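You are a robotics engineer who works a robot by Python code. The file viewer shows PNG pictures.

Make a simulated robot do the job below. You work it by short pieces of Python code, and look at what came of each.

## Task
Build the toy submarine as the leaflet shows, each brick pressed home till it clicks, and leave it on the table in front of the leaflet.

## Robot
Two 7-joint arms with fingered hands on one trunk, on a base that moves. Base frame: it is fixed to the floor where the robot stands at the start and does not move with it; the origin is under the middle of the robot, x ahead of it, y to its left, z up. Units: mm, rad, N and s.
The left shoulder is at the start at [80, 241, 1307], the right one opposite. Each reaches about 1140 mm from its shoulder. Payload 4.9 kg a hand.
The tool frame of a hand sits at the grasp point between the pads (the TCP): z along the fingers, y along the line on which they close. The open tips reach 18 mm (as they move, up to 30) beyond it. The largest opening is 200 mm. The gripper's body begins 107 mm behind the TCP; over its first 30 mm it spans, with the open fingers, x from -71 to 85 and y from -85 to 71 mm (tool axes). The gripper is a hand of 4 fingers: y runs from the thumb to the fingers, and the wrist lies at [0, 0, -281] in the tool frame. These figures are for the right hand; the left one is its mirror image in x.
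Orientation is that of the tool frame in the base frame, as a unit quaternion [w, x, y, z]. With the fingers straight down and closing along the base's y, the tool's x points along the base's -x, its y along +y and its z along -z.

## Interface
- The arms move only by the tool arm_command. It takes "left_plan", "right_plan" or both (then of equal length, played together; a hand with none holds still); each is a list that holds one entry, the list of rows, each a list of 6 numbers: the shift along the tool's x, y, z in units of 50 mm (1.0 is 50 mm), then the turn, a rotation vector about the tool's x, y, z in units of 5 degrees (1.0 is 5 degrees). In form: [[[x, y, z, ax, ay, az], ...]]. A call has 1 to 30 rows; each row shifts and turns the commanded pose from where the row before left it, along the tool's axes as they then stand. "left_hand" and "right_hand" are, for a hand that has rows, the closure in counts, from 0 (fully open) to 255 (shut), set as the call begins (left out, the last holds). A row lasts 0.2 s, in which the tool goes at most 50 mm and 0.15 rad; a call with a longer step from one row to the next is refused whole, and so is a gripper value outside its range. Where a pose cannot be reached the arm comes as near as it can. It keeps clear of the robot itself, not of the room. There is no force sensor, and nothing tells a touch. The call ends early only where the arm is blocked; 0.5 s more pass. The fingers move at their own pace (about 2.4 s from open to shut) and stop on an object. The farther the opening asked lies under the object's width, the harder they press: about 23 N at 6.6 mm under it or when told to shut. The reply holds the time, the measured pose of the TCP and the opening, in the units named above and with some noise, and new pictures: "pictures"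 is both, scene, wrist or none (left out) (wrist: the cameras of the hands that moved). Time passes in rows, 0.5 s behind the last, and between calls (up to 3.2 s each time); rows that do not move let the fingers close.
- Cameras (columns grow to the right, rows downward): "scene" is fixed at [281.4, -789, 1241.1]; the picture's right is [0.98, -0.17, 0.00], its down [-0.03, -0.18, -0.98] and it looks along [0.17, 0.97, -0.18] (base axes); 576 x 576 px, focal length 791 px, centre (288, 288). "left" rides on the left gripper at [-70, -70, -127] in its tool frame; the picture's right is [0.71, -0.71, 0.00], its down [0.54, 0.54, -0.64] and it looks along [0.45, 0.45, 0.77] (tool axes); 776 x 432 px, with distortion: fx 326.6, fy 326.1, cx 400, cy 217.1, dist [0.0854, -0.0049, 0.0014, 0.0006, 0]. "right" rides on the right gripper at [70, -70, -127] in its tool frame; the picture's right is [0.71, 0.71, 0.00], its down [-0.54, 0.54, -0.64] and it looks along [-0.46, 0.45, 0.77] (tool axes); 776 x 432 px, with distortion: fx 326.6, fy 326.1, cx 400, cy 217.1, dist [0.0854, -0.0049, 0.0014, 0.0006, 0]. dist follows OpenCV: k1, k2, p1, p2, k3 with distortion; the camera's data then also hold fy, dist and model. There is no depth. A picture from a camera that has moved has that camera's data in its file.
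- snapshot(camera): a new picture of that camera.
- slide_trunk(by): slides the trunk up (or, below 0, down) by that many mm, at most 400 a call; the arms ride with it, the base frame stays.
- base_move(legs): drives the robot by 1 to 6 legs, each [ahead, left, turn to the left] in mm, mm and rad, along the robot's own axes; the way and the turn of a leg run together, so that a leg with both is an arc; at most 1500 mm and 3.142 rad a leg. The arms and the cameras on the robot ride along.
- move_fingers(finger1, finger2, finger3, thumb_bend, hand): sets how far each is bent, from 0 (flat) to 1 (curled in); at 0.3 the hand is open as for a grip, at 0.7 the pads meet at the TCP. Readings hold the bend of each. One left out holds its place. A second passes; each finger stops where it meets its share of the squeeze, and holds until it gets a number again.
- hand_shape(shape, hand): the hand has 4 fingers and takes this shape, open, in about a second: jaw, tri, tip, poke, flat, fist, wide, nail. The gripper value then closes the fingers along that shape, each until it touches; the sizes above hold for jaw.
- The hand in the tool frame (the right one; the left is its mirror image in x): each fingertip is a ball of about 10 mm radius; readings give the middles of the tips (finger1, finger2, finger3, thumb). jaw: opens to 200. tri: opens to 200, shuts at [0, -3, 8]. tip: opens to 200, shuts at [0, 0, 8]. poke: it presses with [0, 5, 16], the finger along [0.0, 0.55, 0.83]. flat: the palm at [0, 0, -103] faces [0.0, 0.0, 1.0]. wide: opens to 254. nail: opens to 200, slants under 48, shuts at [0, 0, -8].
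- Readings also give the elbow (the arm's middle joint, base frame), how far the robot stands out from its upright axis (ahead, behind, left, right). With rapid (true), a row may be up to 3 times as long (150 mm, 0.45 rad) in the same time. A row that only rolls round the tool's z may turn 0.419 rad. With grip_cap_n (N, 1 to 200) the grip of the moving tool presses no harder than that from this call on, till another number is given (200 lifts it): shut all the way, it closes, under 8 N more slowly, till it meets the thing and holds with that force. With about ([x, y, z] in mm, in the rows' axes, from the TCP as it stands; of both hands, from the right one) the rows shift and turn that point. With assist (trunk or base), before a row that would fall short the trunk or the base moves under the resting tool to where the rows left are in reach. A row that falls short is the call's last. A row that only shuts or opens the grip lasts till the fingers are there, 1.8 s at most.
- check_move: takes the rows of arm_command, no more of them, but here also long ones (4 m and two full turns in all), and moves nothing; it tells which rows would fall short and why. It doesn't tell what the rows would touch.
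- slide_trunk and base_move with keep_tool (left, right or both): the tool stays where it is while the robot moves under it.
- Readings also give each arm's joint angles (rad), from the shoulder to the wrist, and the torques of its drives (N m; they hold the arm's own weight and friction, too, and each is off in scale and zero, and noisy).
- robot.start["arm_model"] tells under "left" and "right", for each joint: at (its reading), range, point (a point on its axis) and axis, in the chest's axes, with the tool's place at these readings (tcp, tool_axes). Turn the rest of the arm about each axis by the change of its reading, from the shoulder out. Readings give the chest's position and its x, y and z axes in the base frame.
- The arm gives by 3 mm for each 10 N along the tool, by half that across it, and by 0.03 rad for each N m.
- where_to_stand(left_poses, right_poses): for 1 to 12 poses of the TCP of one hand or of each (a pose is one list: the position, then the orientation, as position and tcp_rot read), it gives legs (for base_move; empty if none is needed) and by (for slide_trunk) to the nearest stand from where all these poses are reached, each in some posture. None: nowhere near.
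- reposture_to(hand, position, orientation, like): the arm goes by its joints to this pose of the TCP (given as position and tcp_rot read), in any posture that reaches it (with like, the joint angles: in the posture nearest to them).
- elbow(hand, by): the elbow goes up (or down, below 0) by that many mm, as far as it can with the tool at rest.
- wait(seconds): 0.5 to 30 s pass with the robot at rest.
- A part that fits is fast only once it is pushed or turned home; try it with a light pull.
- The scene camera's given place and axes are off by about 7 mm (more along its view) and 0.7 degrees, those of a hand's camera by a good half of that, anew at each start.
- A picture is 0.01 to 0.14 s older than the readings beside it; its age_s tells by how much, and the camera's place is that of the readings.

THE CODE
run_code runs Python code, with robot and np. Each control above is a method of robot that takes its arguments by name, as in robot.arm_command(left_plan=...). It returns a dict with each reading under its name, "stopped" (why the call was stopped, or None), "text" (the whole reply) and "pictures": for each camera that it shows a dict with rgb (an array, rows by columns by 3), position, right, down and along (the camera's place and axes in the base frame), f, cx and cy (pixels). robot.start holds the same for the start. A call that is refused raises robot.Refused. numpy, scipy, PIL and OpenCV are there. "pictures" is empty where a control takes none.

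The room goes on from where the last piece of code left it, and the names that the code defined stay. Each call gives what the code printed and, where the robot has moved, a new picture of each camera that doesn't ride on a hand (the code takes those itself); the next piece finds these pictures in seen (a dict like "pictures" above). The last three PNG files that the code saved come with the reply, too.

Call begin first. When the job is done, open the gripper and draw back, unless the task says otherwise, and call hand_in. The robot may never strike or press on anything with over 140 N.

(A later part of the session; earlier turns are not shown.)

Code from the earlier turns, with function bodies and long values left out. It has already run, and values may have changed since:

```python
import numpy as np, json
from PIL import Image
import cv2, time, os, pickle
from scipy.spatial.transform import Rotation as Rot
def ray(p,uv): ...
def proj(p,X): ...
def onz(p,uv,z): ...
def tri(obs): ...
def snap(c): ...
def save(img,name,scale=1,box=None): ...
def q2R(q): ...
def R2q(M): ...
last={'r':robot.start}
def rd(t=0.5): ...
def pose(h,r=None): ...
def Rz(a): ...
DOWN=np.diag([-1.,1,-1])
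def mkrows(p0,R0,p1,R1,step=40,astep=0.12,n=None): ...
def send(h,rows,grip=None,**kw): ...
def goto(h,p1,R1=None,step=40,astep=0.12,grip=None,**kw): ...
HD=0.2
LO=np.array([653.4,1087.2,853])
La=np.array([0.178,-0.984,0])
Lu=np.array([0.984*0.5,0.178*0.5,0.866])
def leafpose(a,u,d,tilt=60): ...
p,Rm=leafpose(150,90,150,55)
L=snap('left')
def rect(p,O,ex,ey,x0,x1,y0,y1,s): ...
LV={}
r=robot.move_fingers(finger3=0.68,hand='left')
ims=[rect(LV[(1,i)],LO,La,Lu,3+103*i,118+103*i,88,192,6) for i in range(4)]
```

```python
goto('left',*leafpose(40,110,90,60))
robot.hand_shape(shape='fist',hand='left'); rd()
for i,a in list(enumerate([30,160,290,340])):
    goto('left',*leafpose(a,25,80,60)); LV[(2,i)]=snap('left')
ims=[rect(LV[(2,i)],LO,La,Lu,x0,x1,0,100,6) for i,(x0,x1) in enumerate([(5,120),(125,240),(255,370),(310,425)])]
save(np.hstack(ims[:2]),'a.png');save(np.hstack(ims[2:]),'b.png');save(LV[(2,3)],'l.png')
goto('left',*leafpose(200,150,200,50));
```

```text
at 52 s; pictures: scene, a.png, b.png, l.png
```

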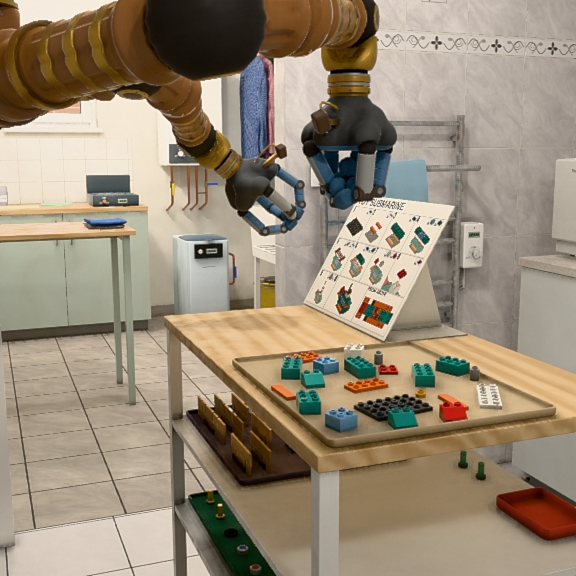

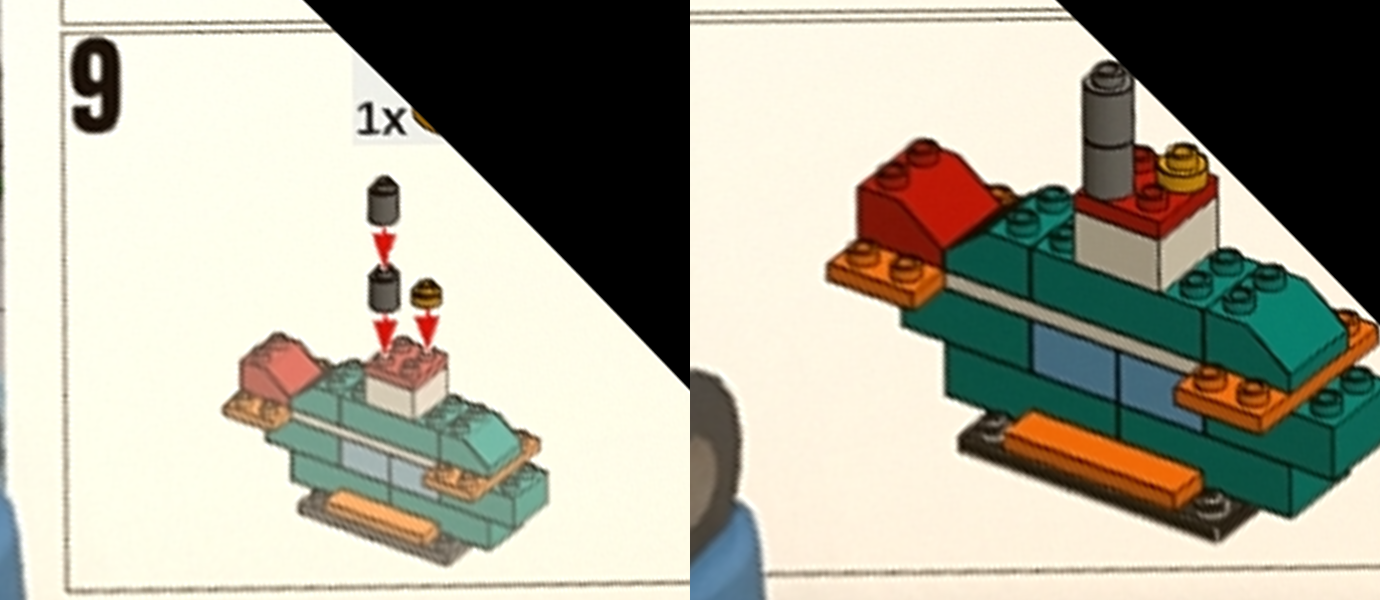

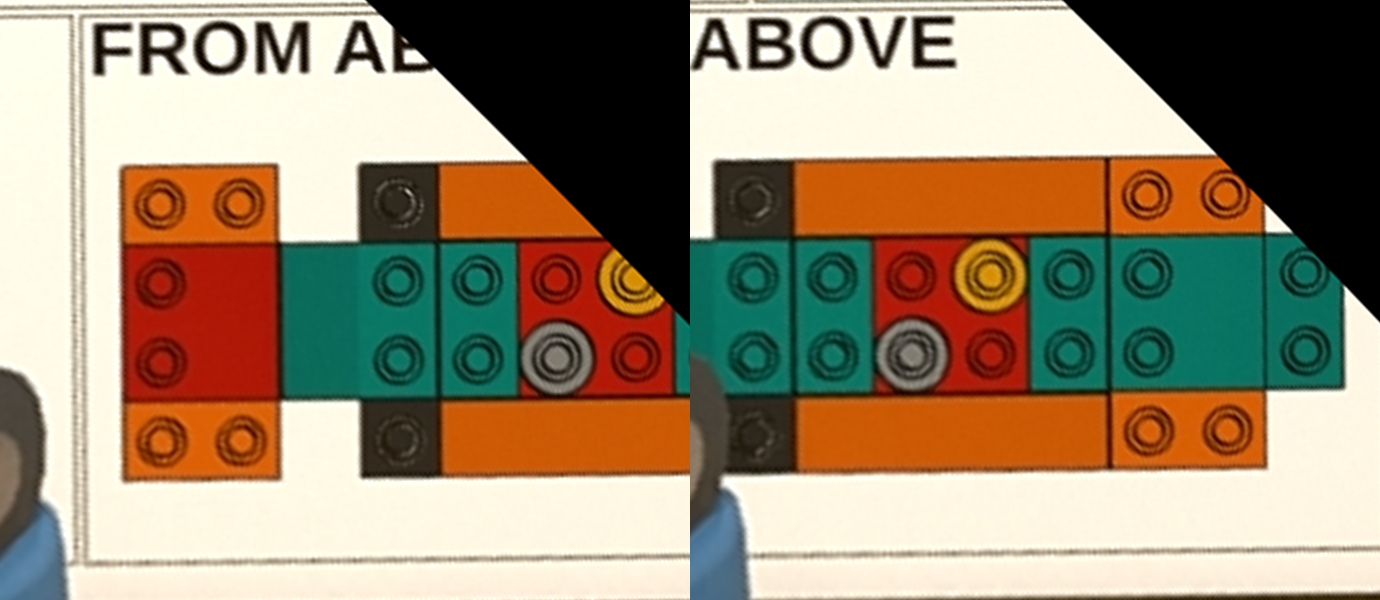

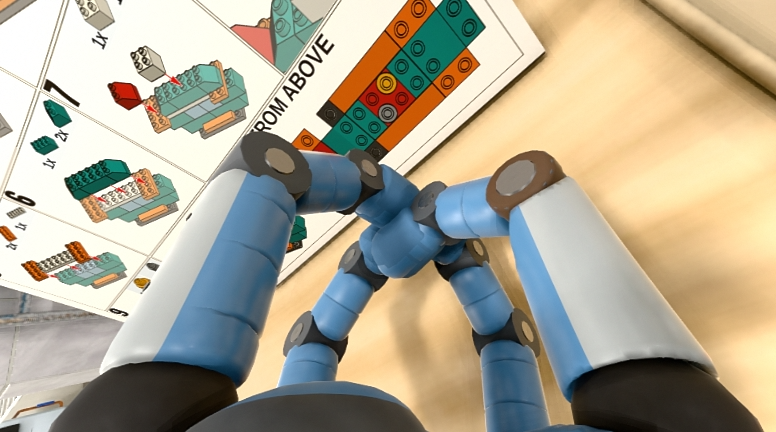

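```python
goto('left',[430,950,1100],Rz(HD)@DOWN)
robot.hand_shape(shape='wide',hand='right'); rd()
def campose(h,target,dist,yaw,tilt):
    # tool pose such that the camera axis hits target at dist; tilt (deg): 0 tool vertical, 40 camera vertical
    s=1 if h=='right' else -1
    ax=np.array([s*0.7071,0.7071,0])*s   # picture right axis in tool
    ax=np.array([0.7071,0.7071*s,0])
    Rm=Rz(yaw)@DOWN@Rot.from_rotvec(ax*np.radians(tilt)).as_matrix()
    c=np.array([70*s,-70,-127.]); al=np.array([-0.4545*s,0.4545,0.766])
    p=np.array(target,float)-Rm@(al*dist+c)
    return p,Rm
for t in (0,20,40): 
    p,Rm=campose('right',[640,390,856],400,HD,t);print(p,Rm@np.array([-0.4545,0.4545,0.766]))
RV=[]
goto('right',*campose('right',[640,390,856],380,HD,25));RV.append(snap('right'));save(RV[-1],'r.png',1.5)
print(last['r']['text'])
```

```text
[ 552.64  258.22 1035.4 ] [ 0.36  0.54 -0.77]
[ 591.81  317.31 1078.66] [ 0.19  0.29 -0.94]
[ 636.79  385.16 1095.06] [ 0.  0. -1.]
time_s: 57.0
left_position: [429.9, 950.9, 1101.2]
left_tcp_rot: [-0.001, -0.102, 0.995, -0.001]
left_width: 0.0
left_shape: fist
left_bend: [0.77, 0.78, 0.78, 1.0]
left_fingertips: [[-6.3, -6.5, -13.9], [4.3, 2.7, -15.2], [5.3, -8.9, -13.5], [-0.4, 2.8, -31.2]]
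left_joint angles: [-0.82, 1.855, 1.616, 2.063, -1.819, -1.408, 0.36]
left_joint torques: [0.1, 25.46, -12.58, -0.9, 0.05, -0.45, 0.13]
left_elbow: [348.3, 558.3, 1430.7]
right_position: [606.0, 337.0, 1067.0]
right_tcp_rot: [-0.138, -0.096, 0.971, -0.168]
right_width: 253.1
right_shape: wide
right_bend: [0.11, 0.11, 0.13, 0.0]
right_fingertips: [[138.0, -0.1, -8.9], [0.1, 137.5, -9.2], [-136.5, -0.4, -7.6], [-0.3, -137.2, -11.9]]
right_joint angles: [0.761, 1.791, -1.789, 1.684, 1.822, -1.78, -0.691]
right_joint torques: [0.35, 33.99, 12.97, -4.06, 0.02, -1.3, -0.18]
right_elbow: [462.1, 103.3, 1397.0]
right joints allow a turn about the tool's z of: [3.84, -2.269]
trunk travel left (down, up): [-325.0, 515.0]
robot x, y, heading: [-58.2, 523.7, 0.198]
stands out: [760.0, 304.0, 397.0, 605.0]
chest position: [-74.3, 517.2, 1310.5]
chest axes: [[0.9793, 0.2018, 0.0137], [-0.2018, 0.9794, 0.0009], [-0.0132, -0.0037, 0.9999]]
at 57 s; pictures: scene, r.png
```

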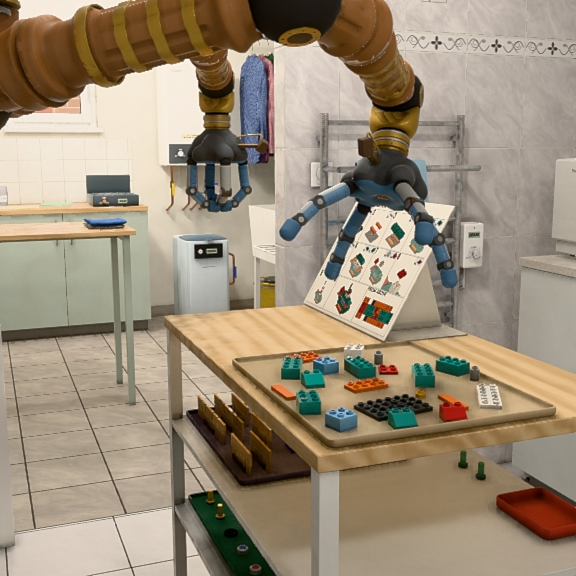

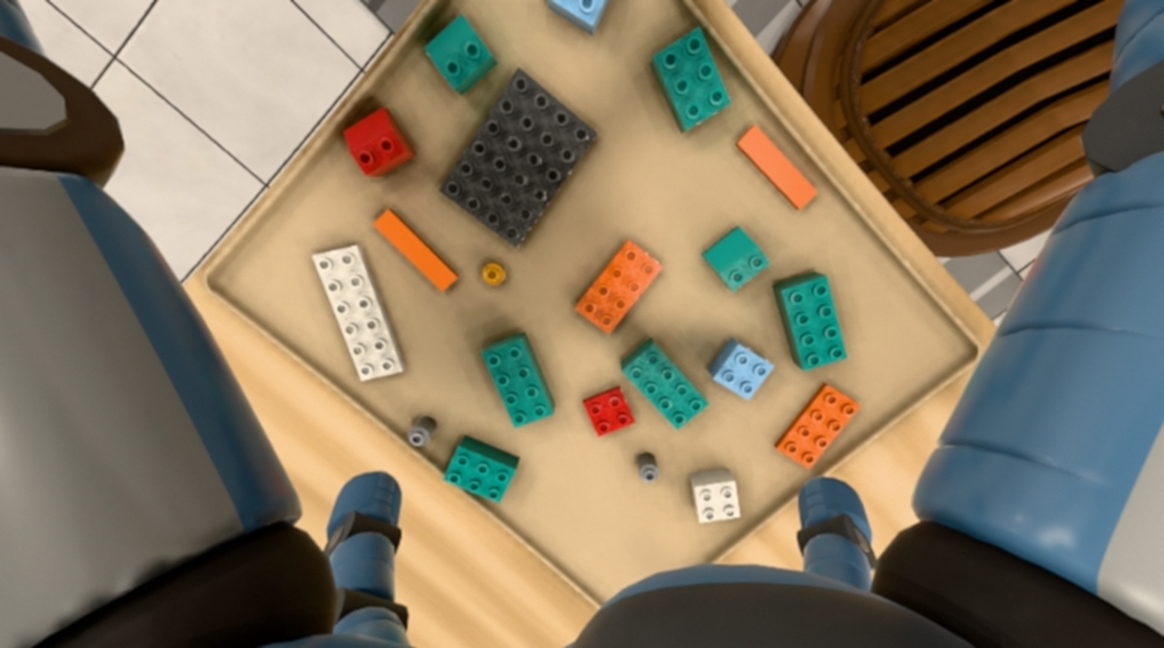

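```python
def snapr(h):
    r=robot.snapshot(camera=h); p=dict(r['pictures'][h]); p['hand']=h
    if h+'_position' in r: p['r']={k:v for k,v in r.items() if k not in('pictures','text')}
    return p
t=snapr('right');print(t.keys())
def lowest(p,Rm):
    pts=np.array([[148,0,0],[-148,0,0],[0,148,0],[0,-148,0],[0,0,20]]);return (p+pts@Rm.T)[:,2].min()
plan=[([620,300,856],290,HD,5),([660,450,856],290,HD+0.7,5),([620,380,856],330,HD+1.3,20),([620,400,856],300,HD+2.0,0),([640,300,856],260,HD+1.6,0),([640,330,856],330,HD+0.6,35),([620,350,856],320,HD-0.7,15),([600,420,856],270,HD-1.2,0)]
for tg,d,yaw,tl in plan:
    p,Rm=campose('right',tg,d,yaw,tl)
    p0,R0=pose('right')
    c=robot.check_move(right_plan=[mkrows(p0,R0,p,Rm)])['text']
    print(p,lowest(p,Rm),c[:100])
    if c.startswith('every') and lowest(p,Rm)>905:
        goto('right',p,Rm); rd(); RV.append(snapr('right'))
print(len(RV))
save(np.vstack([np.hstack([v['rgb'] for v in RV[i:i+2]]) for i in range(1,len(RV)-1,2)]),'a.png')
```

```text
dict_keys(['position', 'right', 'down', 'along', 'f', 'cx', 'cy', 'fy', 'dist', 'model', 'age_s', 'rgb', 'hand'])
[576.47 234.34 958.4 ] 938.4718908152103 every row is in reach
right fingertips at the last pose, as now bent (base frame): [[443.0, 208.0, 9
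[669.01 371.74 958.4 ] 938.4718908152103 every row is in reach
right fingertips at the last pose, as now bent (base frame): [[584.0, 265.0, 9
[ 661.47  332.2  1012.88] 977.0895370350221 every row is in reach
right fingertips at the last pose, as now bent (base frame): [[646.0, 200.0, 1
[712.69 385.4  958.8 ] 938.8 every row is in reach
right fingertips at the last pose, as now bent (base frame): [[794.0, 272.0, 9
[697.85 264.03 928.16] 908.16 every row is in reach
right fingertips at the last pose, as now bent (base frame): [[729.0, 129.0, 9
[ 640.3   309.49 1023.91] 963.8881162085177 every row is in reach
right fingertips at the last pose, as now bent (base frame): [[544.0, 233.0, 1
[550.45 329.59 997.71] 970.6223069990847 every row is in reach
right fingertips at the last pose, as now bent (base frame): [[434.0, 397.0, 1
[527.16 435.88 935.82] 915.8199999999999 every row is in reach
right fingertips at the last pose, as now bent (base frame): [[453.0, 552.0, 9
9
at 76 s; pictures: scene, a.png
```

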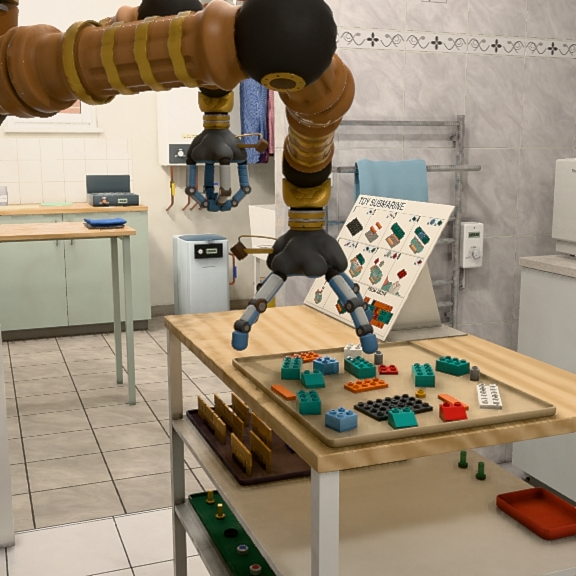

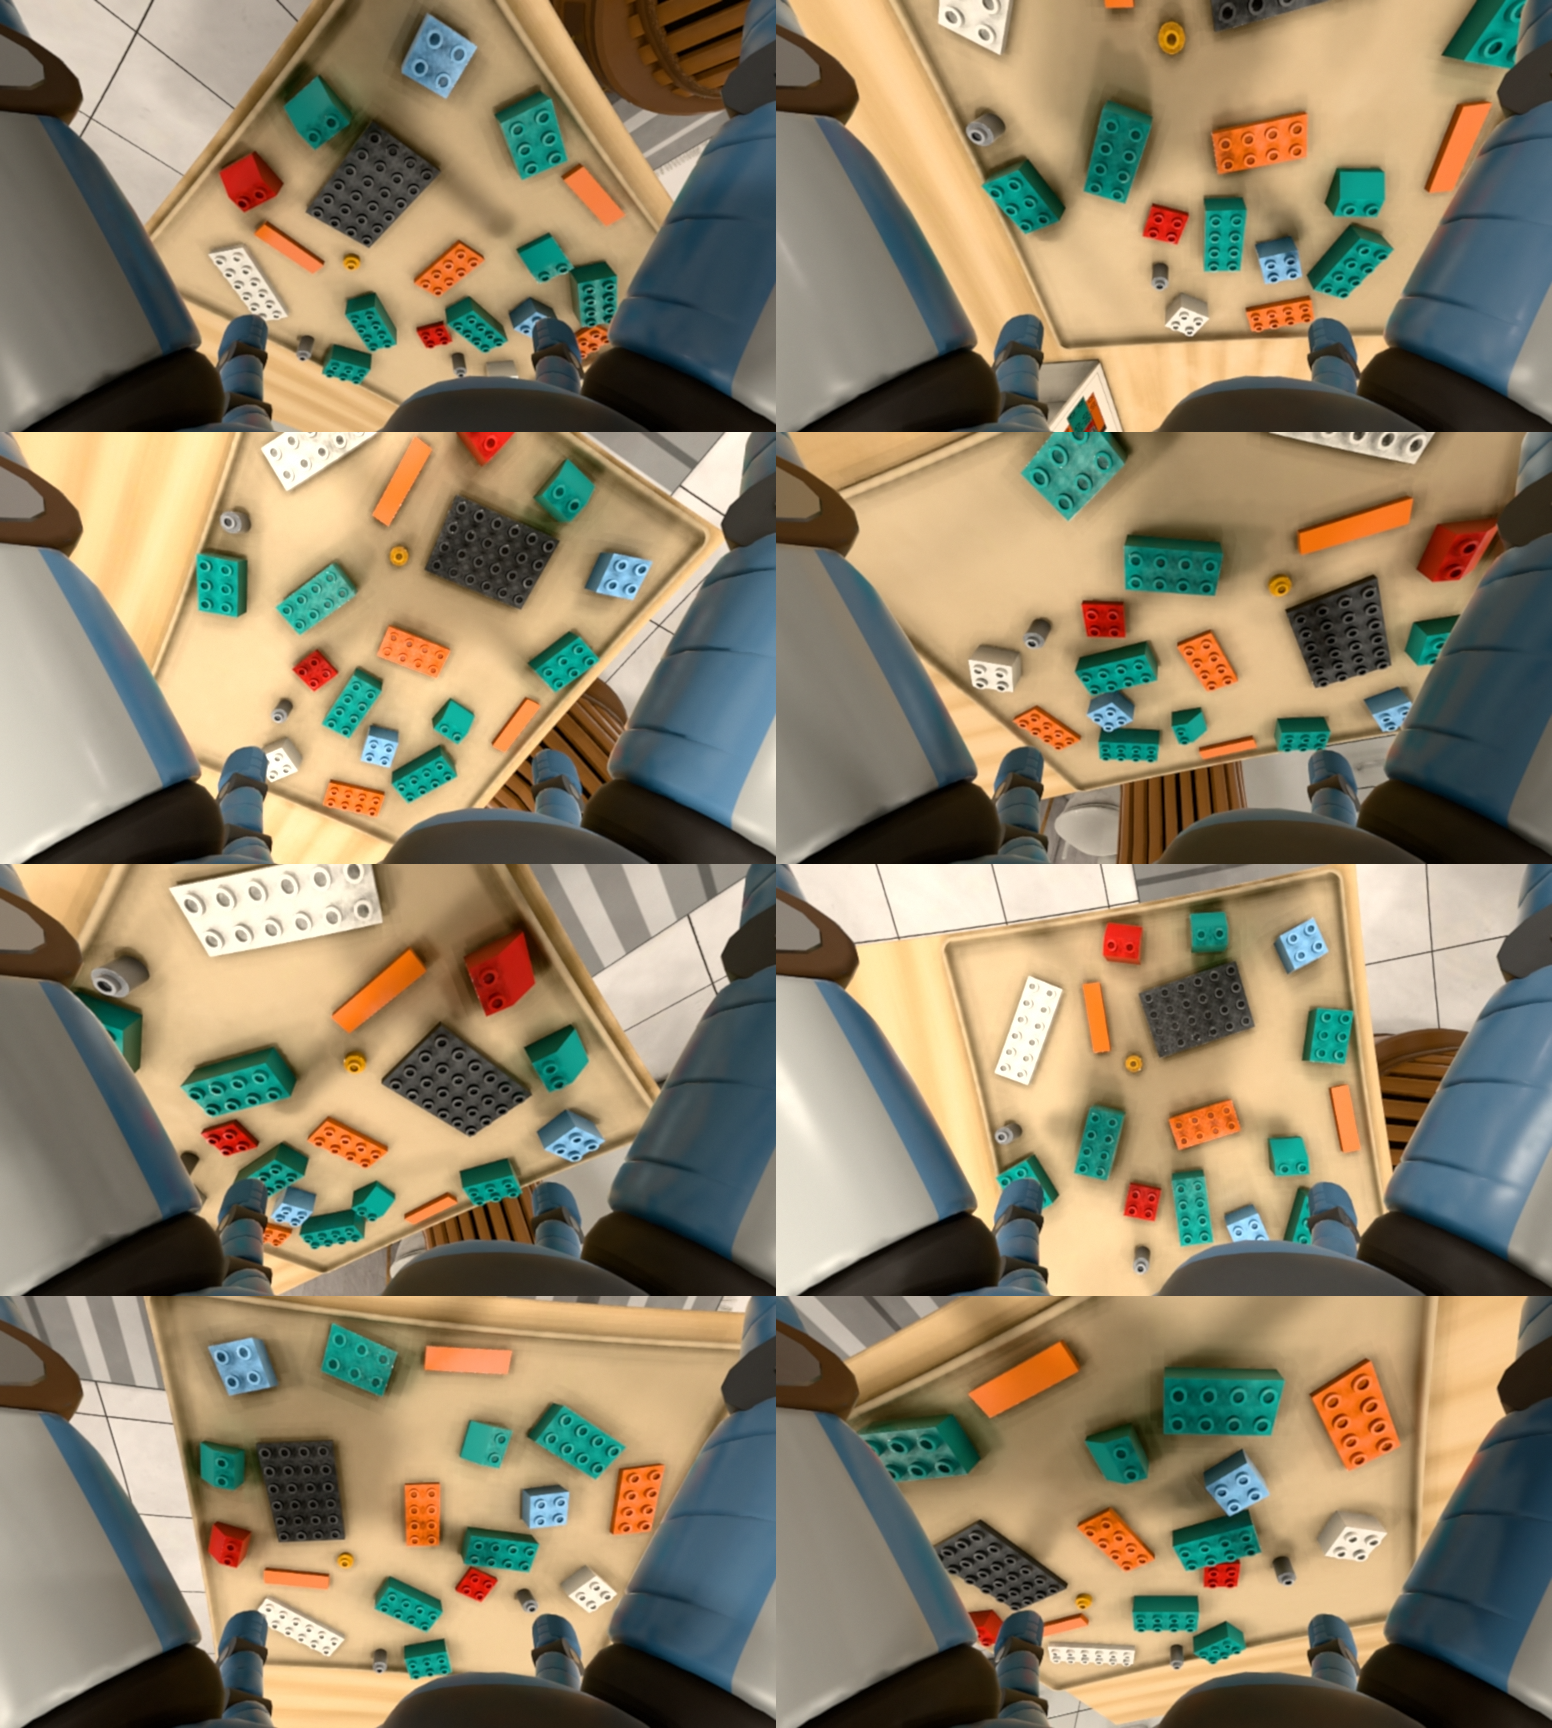

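```python
goto('right',[527,400,1060]); goto('right',[500,30,1080],Rz(HD)@DOWN)
robot.hand_shape(shape='wide',hand='left'); rd()
goto('left',[480,650,1080])
LVt=[]
plan=[([600,450,856],330,HD-2.0,10),([620,440,856],290,HD-1.4,0),([610,420,856],350,HD-1.2,30),([560,440,856],280,HD-0.6,5),([600,430,856],330,HD-0.2,20),([580,440,856],290,HD+0.6,0),([560,480,856],280,HD-2.6,0)]
for tg,d,yaw,tl in plan:
    p,Rm=campose('left',tg,d,yaw,tl)
    p0,R0=pose('left')
    c=robot.check_move(left_plan=[mkrows(p0,R0,p,Rm)])['text']
    print(p,lowest(p,Rm),(Rm@np.array([0.4545,0.4545,0.766])),c[:150].replace('\n',' '))
print(last['r']['text'])
```

```text
[523.94 402.72 999.51] 979.8151734046039 [ 0.42  0.26 -0.87] every row is in reach left fingertips at the last pose, as now bent (base frame): [[494.0, 270.0, 1026.0], [656.0, 371.0, 991.0], [555.0, 537.0, 992.0
[584.79 360.   951.14] 931.14 [ 0.26  0.59 -0.77] every row is in reach left fingertips at the last pose, as now bent (base frame): [[633.0, 231.0, 960.0], [712.0, 409.0, 960.0], [534.0, 489.0, 960.0]
[ 601.79  382.34 1041.18] 988.8560807448969 [ 0.04  0.17 -0.98] every row is in reach left fingertips at the last pose, as now bent (base frame): [[679.0, 283.0, 1098.0], [715.0, 448.0, 1001.0], [525.0, 490.0, 1000
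[587.46 372.31 950.2 ] 930.2808419198831 [-0.22  0.53 -0.82] every row is in reach left fingertips at the last pose, as now bent (base frame): [[713.0, 319.0, 968.0], [640.0, 498.0, 951.0], [459.0, 427.0, 951.0]
[ 644.74  385.26 1012.88] 977.0895370350221 [-0.24  0.24 -0.94] every row is in reach left fingertips at the last pose, as now bent (base frame): [[776.0, 391.0, 1055.0], [647.0, 520.0, 989.0], [508.0, 384.0, 989.0
[667.4  441.28 951.14] 931.14 [-0.64 -0.01 -0.77] every row is in reach left fingertips at the last pose, as now bent (base frame): [[763.0, 540.0, 960.0], [569.0, 537.0, 961.0], [570.0, 342.0, 961.0]
[479.1  483.55 943.48] 923.48 [ 0.64 -0.03 -0.77] every row is in reach left fingertips at the last pose, as now bent (base frame): [[377.0, 391.0, 953.0], [571.0, 383.0, 953.0], [581.0, 577.0, 953.0]
time_s: 83.9
left_position: [477.8, 648.0, 1078.0]
left_tcp_rot: [-0.001, -0.102, 0.995, 0.0]
left_width: 252.6
left_shape: wide
left_bend: [0.11, 0.11, 0.11, 0.0]
left_fingertips: [[-138.3, 0.7, -9.8], [-0.6, 136.6, -8.4], [137.9, 0.3, -9.0], [0.0, -136.6, -12.2]]
left_joint angles: [-1.36, 1.782, 1.641, 1.983, -1.749, -1.443, 0.97]
left_joint torques: [1.61, 26.61, -12.63, 0.18, 0.23, -0.43, 0.1]
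left_elbow: [188.0, 390.1, 1399.4]
right_position: [498.2, 30.1, 1081.8]
right_tcp_rot: [-0.003, -0.1, 0.995, -0.001]
right_width: 253.1
right_shape: wide
right_bend: [0.11, 0.11, 0.13, 0.0]
right_fingertips: [[138.0, -0.1, -8.9], [0.1, 137.5, -9.2], [-136.5, -0.4, -7.6], [-0.3, -137.2, -11.9]]
right_joint angles: [1.698, 1.737, -1.581, 2.037, 1.717, -1.511, -1.236]
right_joint torques: [-0.87, 29.13, 13.66, -3.05, 0.02, -0.47, -0.18]
right_elbow: [141.7, -132.8, 1380.8]
left joints allow a turn about the tool's z of: [0.175, -1.92]
trunk travel left (down, up): [-325.0, 515.0]
robot x, y, heading: [-58.3, 523.6, 0.199]
stands out: [700.0, 305.0, 328.0, 767.0]
chest position: [-76.8, 512.3, 1311.2]
chest axes: [[0.9792, 0.2021, 0.017], [-0.2022, 0.9793, 0.0041], [-0.0158, -0.0075, 0.9998]]
at 84 s; pictures: scene
```

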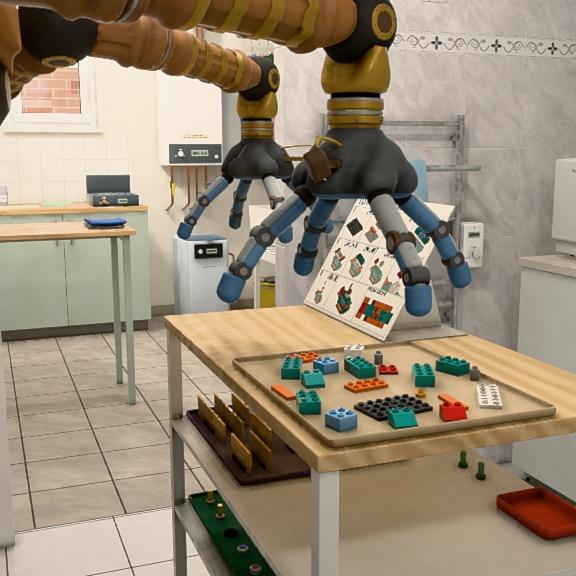

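```python
order=[5,4,3,2,1,0,6]
for k in order:
    tg,d,yaw,tl=plan[k]
    p,Rm=campose('left',tg,d,yaw,tl)
    p0,R0=pose('left')
    c=robot.check_move(left_plan=[mkrows(p0,R0,p,Rm)])['text']
    if c.startswith('every'):
        goto('left',p,Rm); rd(); LVt.append(snapr('left')); print(k,pose('left')[0]-p)
    else: print(k,c)
goto('left',[470,600,1060]); goto('left',[430,900,1080],Rz(HD-0.8)@DOWN)
save(np.vstack([np.hstack([v['rgb'] for v in LVt[i:i+2]]) for i in range(0,len(LVt)-1,2)]),'a.png')
RV[0]['hand']='right'
pickle.dump((RV,LVt,LV),open('views.pkl','wb'))
```

```text
5 [ 0.1  -0.58 -0.34]
4 [-0.34 -0.36 -0.58]
3 [ 0.44 -0.31  1.4 ]
2 [-0.09 -0.14  0.32]
1 [-1.69 -0.4  -0.44]
0 [ 1.36  0.78 -0.11]
6 left hand would fall short: row 1, 2, 3, 4, 5, 6 (row 1: the arm would meet the robot's body; short by 11.0 mm and 0.07 rad; another posture of the arm reaches the last pose; with assist the robot looks for a place from which the rows are in reach)
left fingertips at the last pose, as now bent (base frame): [[377.0, 391.0, 953.0], [571.0, 383.0, 952.0], [581.0, 577.0, 952.0], [387.0, 586.0, 955.0]]
at 100 s; pictures: scene, a.png
```

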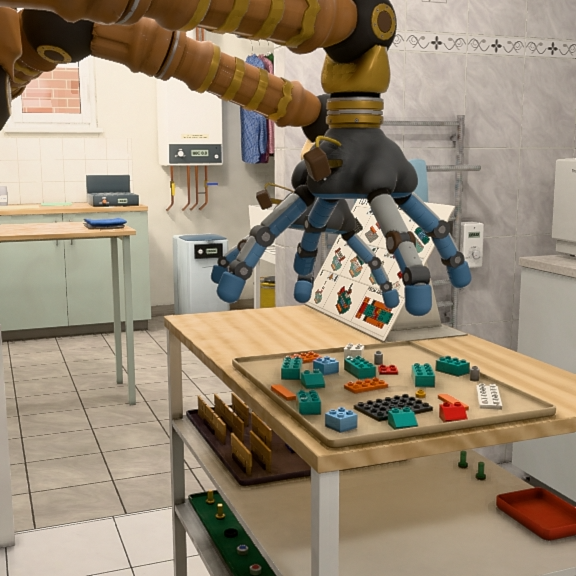

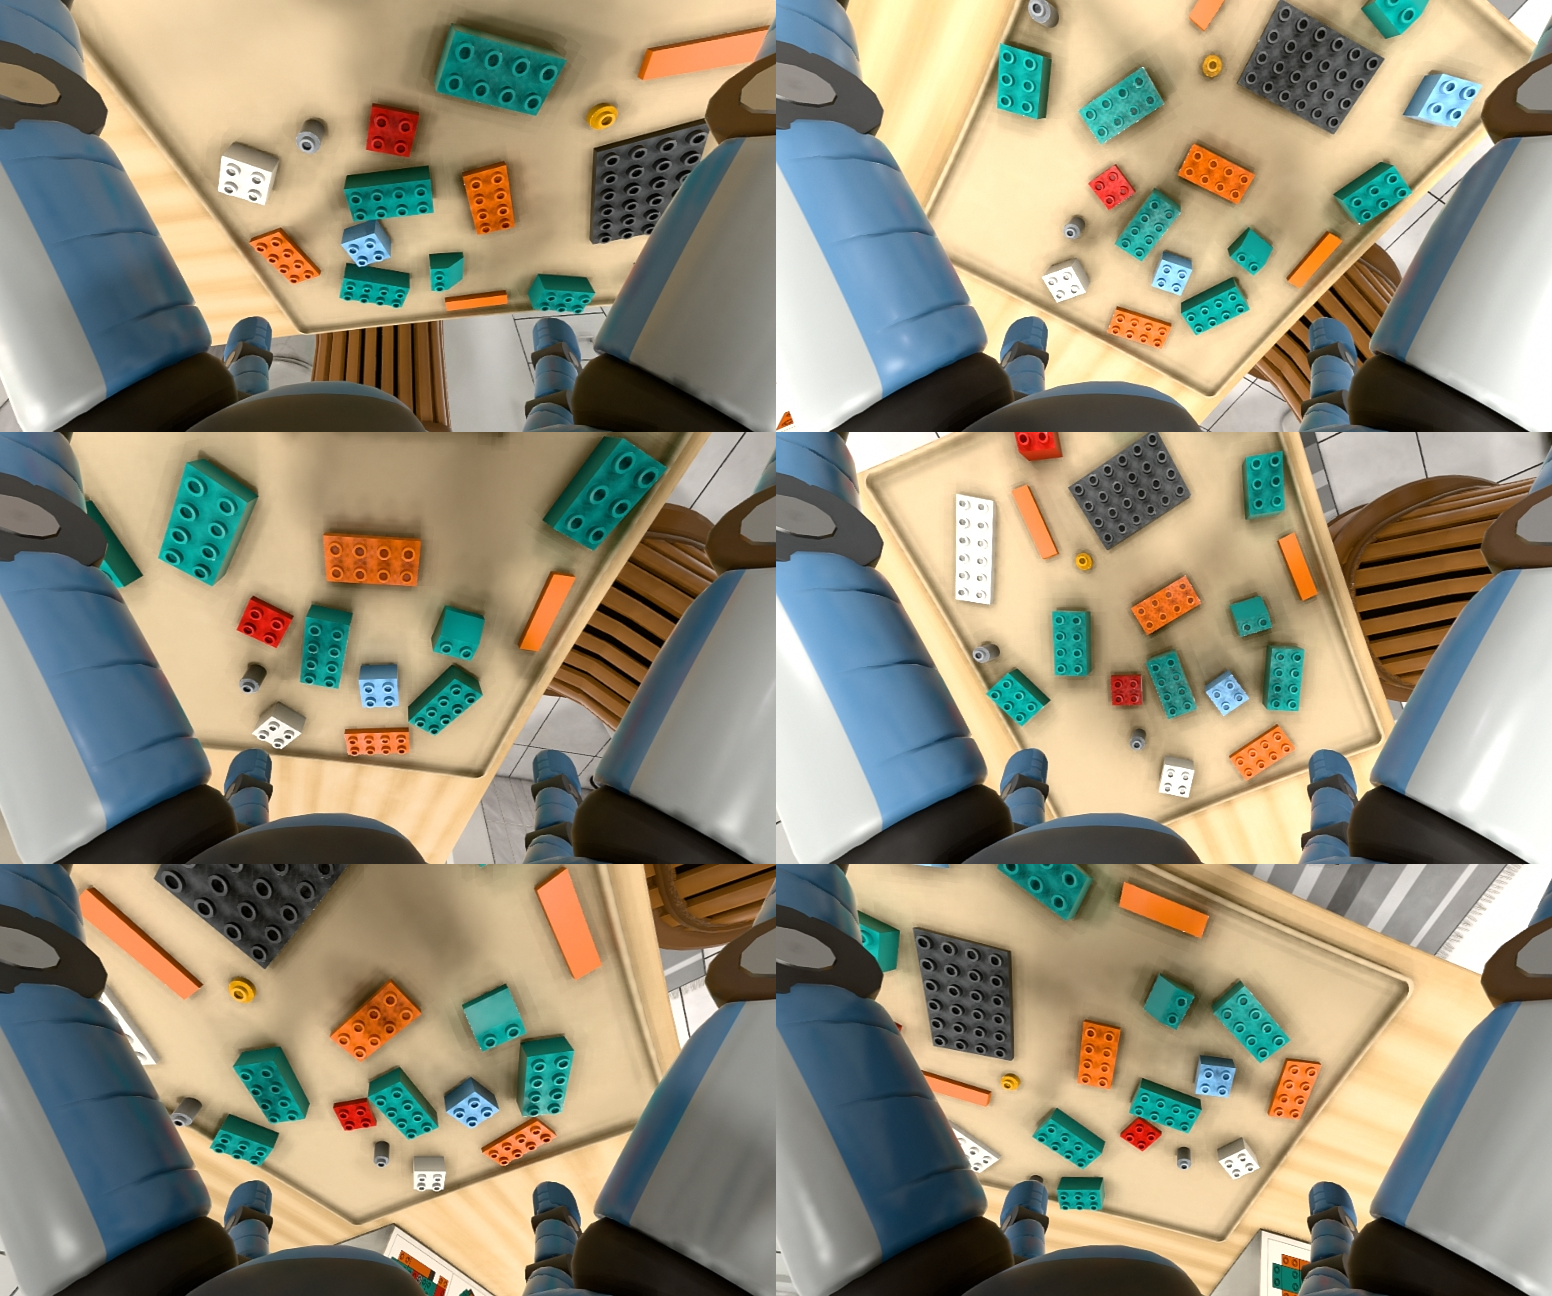

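```python
src=r'''
import numpy as np, cv2
from scipy.spatial.transform import Rotation as Rot
from scipy.optimize import least_squares
from scipy.ndimage import map_coordinates, gaussian_filter, gaussian_filter1d
G=dict(P=16.0,HB=19.2,HP=6.4,gap=0.2,sr=4.8,si=3.0,sh=3.6,lip=3.4,rr=7.8)
class Brick:
    # origin: middle of the bottom; local x along nx. slope: studs at -x, falls toward +x
    def __init__(s,name,nx,ny,tall,kind='box',col=None):
        s.name=name;s.nx=nx;s.ny=ny;s.tall=tall;s.kind=kind;s.col=col;s.R=np.eye(3);s.t=np.zeros(3)
    @property
    def h(s): return G['HB'] if s.tall else G['HP']
    @property
    def yaw(s): return float(np.arctan2(s.R[1,0],s.R[0,0]))
    def studs(s):
        if s.kind=='tile': return np.zeros((0,2))
        P=G['P'];xs=(np.arange(s.nx)-(s.nx-1)/2)*P;ys=(np.arange(s.ny)-(s.ny-1)/2)*P
        if s.kind=='slope': xs=xs[:1]
        return np.array([[x,y] for x in xs for y in ys])
    def poly(s):
        a=s.nx*G['P']/2-G['gap'];b=s.ny*G['P']/2-G['gap'];h=s.h
        if s.kind=='slope': prof=[(-a,0),(a,0),(a,G['lip']),(0,h),(-a,h)]
        else: prof=[(-a,0),(a,0),(a,h),(-a,h)]
        n=len(prof);V=np.array([[x,-b,z] for x,z in prof]+[[x,b,z] for x,z in prof])
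        N=[];D=[];E=[]
        for i in range(n):
            (x0,z0),(x1,z1)=prof[i],prof[(i+1)%n];nn=np.array([z1-z0,0,-(x1-x0)]);nn=nn/np.linalg.norm(nn);N.append(nn);D.append(nn@V[i])
        N+= [np.array([0,-1.,0]),np.array([0,1.,0])];D+=[b,b]
        for i in range(n):
            j=(i+1)%n;E+=[(i,j,i,n),(n+i,n+j,i,n+1),(i,n+i,(i-1)%n,i)]
        return V,np.array(N),np.array(D),E
    def cyls(s):
        c=[(x,y,G['sr'],s.h,s.h+G['sh']) for x,y in s.studs()]
        if s.kind=='round': c.append((0,0,G['rr'],0,s.h))
        return c
    def samples(s,cam,ds=2.0,studs=True):
        # local points, tangents, type (0 silhouette,1 crease,2 stud outer,3 stud inner), 
        c=s.R.T@(cam-s.t);X=[];T=[];K=[]
        if s.kind!='round':
            V,N,D,E=s.poly();f=(N@c-D);front=f>0
            graz=np.abs(f)/np.linalg.norm(c)
            for i,j,f1,f2 in E:
                if not(front[f1] or front[f2]):continue
                if front[f1] and front[f2] and min(graz[f1],graz[f2])<0.12: continue
                L=np.linalg.norm(V[j]-V[i]);n=int((L-2)/ds)
                if n<1:continue
                u=(1+(np.arange(n)+.5)*(L-2)/n)/L
                X.append(V[i]+u[:,None]*(V[j]-V[i]));T.append(np.tile((V[j]-V[i])/L,(n,1)));K+= [int(front[f1] and front[f2])]*n
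        else:
            r=G['rr'];a=np.arange(24)*np.pi/12;e=np.stack([np.cos(a),np.sin(a),0*a],1);tt=np.stack([-np.sin(a),np.cos(a),0*a],1)
            fr=(e@c)>r
            if c[2]>s.h:
                X.append(e*r+[0,0,s.h]);T.append(tt);K+=list(fr.astype(int))
            X.append(e[fr]*r);T.append(tt[fr]);K+=[0]*int(fr.sum())
            d=np.hypot(c[0],c[1])
            if d>2*r:
                for sg in(-1,1):
                    an=np.arctan2(c[1],c[0])+sg*np.arccos(r/d);zs=np.arange(1,s.h-0.5,1.5)
                    X.append(np.stack([r*np.cos(an)+0*zs,r*np.sin(an)+0*zs,zs],1));T.append(np.tile([0,0,1.],(len(zs),1)));K+=[0]*len(zs)
        if studs and c[2]>s.h+G['sh']:
            a=np.arange(10)*np.pi/5;e=np.stack([np.cos(a),np.sin(a),0*a],1);tt=np.stack([-np.sin(a),np.cos(a),0*a],1)
            for x,y in s.studs():
                for r,k in((G['sr'],2),(G['si'],3)):
                    X.append(e*r+[x,y,s.h+G['sh']]);T.append(tt);K+=[k]*10
        return np.vstack(X),np.vstack(T),np.array(K)
    def hides(s,cam,Xw,eps=0.15):
        c=s.R.T@(cam-s.t);X=(Xw-s.t)@s.R;d=c-X;hid=np.zeros(len(X),bool)
        if s.kind!='round':
            V,N,D,E=s.poly();num=(D-eps)-X@N.T;den=d@N.T
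            with np.errstate(divide='ignore',invalid='ignore'): t=num/den
            lo=np.maximum(np.where(den<0,t,-np.inf).max(1),0);hi=np.minimum(np.where(den>0,t,np.inf).min(1),1)
            hid|=lo<hi
        for x,y,r,z0,z1 in s.cyls():
            r=r-eps;ox=X[:,0]-x;oy=X[:,1]-y;A=d[:,0]**2+d[:,1]**2+1e-9;B=ox*d[:,0]+oy*d[:,1];C=ox*ox+oy*oy-r*r
            disc=B*B-A*C;sq=np.sqrt(np.maximum(disc,0));t0=(-B-sq)/A;t1=(-B+sq)/A
            ta=(z0-X[:,2])/d[:,2];tb=(z1-eps-X[:,2])/d[:,2]
            lo=np.maximum(np.maximum(t0,np.minimum(ta,tb)),0);hi=np.minimum(np.minimum(t1,np.maximum(ta,tb)),1)
            hid|=(disc>0)&(lo<hi)
        return hid
'''
open('bm.py','w').write(src);exec(src)
B={}
def seed(name,nx,ny,tall,kind,pts,view=0,sc=1.5,toward=None,col=None):
    b=Brick(name,nx,ny,tall,kind,col);z=856+b.h+(0 if kind=='tile' else 3.6)
    X=onz(RV[view],np.array(pts)/sc,z);c=X.mean(0);yaw=0
    if kind=='slope':
        d=X[1]-X[0];n=np.array([-d[1],d[0],0]);n/=np.linalg.norm(n);w=onz(RV[view],np.array([toward])/sc,z-8)[0]-c
        if n@w<0:n=-n
        yaw=np.arctan2(n[1],n[0]);c=c+8*n
    elif kind!='round':
        d=X[1]-X[0];yaw=np.arctan2(d[1],d[0])   # first two points run along the long side
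        print(name,np.linalg.norm(d),np.linalg.norm(X[2]-X[1]))
    b.R=Rz(yaw);b.t=np.array([c[0],c[1],856.]);B[name]=b
seed('slA',2,2,1,'slope',[(474,48),(454,70)],toward=(445,35),col='teal')
seed('slR',2,2,1,'slope',[(387,146),(366,158)],toward=(372,118),col='red')
seed('slB',2,2,1,'slope',[(756,262),(735,278)],toward=(725,245),col='teal')
seed('base',6,4,0,'box',[(521,84),(452,189),(516,231),(585,135)],col='black')
seed('blA',2,2,1,'box',[(433,29),(461,50),(445,79),(420,59)],view=1,sc=1,col='blue')
seed('t3A',3,2,1,'box',[(693,44),(717,98),(690,112),(666,60)],col='teal')
seed('tiA',4,1,0,'tile',[(754,125),(817,192),(802,209),(738,143)],col='orange')
seed('tiB',4,1,0,'tile',[(389,208),(458,278),(444,291),(374,223)],col='orange')
seed('w6',6,2,0,'box',[(323,265),(367,372),(392,367),(349,259)],col='white')
seed('yel',1,1,0,'round',[(492,273)],col='yellow')
seed('orA',4,2,0,'box',[(631,253),(587,304),(606,320),(650,268)],col='orange')
seed('orB',4,2,0,'box',[(831,394),(789,444),(807,458),(848,408)],col='orange')
seed('t4A',4,2,1,'box',[(797,295),(812,358),(835,352),(820,289)],col='teal')
seed('t4B',4,2,1,'box',[(493,357),(519,416),(542,408),(516,349)],col='teal')
seed('t4C',4,2,1,'box',[(650,355),(695,403),(679,418),(634,370)],col='teal')
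seed('blB',2,2,1,'box',[(738,354),(760,368),(747,386),(725,371)],col='blue')
seed('red',2,2,0,'box',[(594,406),(616,400),(624,417),(602,424)],col='red')
seed('gA',1,1,1,'round',[(418,437)],col='grey');seed('gB',1,1,1,'round',[(648,470)],col='grey')
seed('t3B',3,2,1,'box',[(468,457),(508,472),(494,490),(455,474)],col='teal')
seed('w2',2,2,1,'box',[(705,496),(728,494),(731,512),(707,515)],col='white')
def visible(b,cam,objs,**kw):
    X,T,K=b.samples(cam,**kw);Xw=X@b.R.T+b.t;ok=np.ones(len(X),bool)
    for o in objs:
        v=cam-b.t;v=v/np.linalg.norm(v);d=o.t-b.t
        if np.linalg.norm(d-(d@v)*v)<8*(np.hypot(o.nx,o.ny)+np.hypot(b.nx,b.ny))+25: ok&=~o.hides(cam,Xw)
    return X[ok],T[ok],K[ok]
def overlay(p,objs,sc=2,box=None,occl=None,ds=1.0,rad=1):
    box=box or (0,0,p['rgb'].shape[1],p['rgb'].shape[0]);box=[int(x) for x in box]
    im=np.array(Image.fromarray(p['rgb']).crop(box).resize((int((box[2]-box[0])*sc),int((box[3]-box[1])*sc)),Image.BICUBIC))
    for b in objs:
        X,T,K=visible(b,p['position'],occl or objs,ds=ds);Xw=X@b.R.T+b.t
        ok=(Xw-p['position'])@p['along']>20
        if not ok.any(): continue
        uv=(proj(p,Xw[ok])-box[:2])*sc-0.5
        for (u,v),k in zip(uv,K[ok]):
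            if abs(u)<5000 and abs(v)<5000: cv2.circle(im,(int(u*16),int(v*16)),int(rad*12),(255,0,255) if k<2 else (255,255,0),-1,cv2.LINE_AA,4)
    return im
save(overlay(RV[0],list(B.values())),'a.png');save(overlay(RV[5],list(B.values())),'b.png');save(overlay(LVt[0],list(B.values())),'c.png')
```

```text
base 83.4311005549388 51.34798515226803
blA 19.857038491817082 17.30241321207883
t3A 34.57135032083028 18.40220294596799
tiA 64.67274538642936 14.392198631264584
tiB 66.20468655697415 14.736562673642693
w6 83.97450696009032 19.23710154692746
orA 49.77859157066553 18.864663806240866
orB 51.06974396898229 19.18698352557285
t4A 49.45933328885101 16.395761467070344
t4B 50.43335138956346 18.812178038619333
t4C 51.70660529493617 16.966645881118353
blB 19.968710382881106 16.600560603081995
red 18.04364721943162 15.844061800690334
t3B 33.035092945232364 19.39001124533122
w2 18.025048700725836 16.231009504555402
at 100 s; pictures: a.png, b.png, c.png
```

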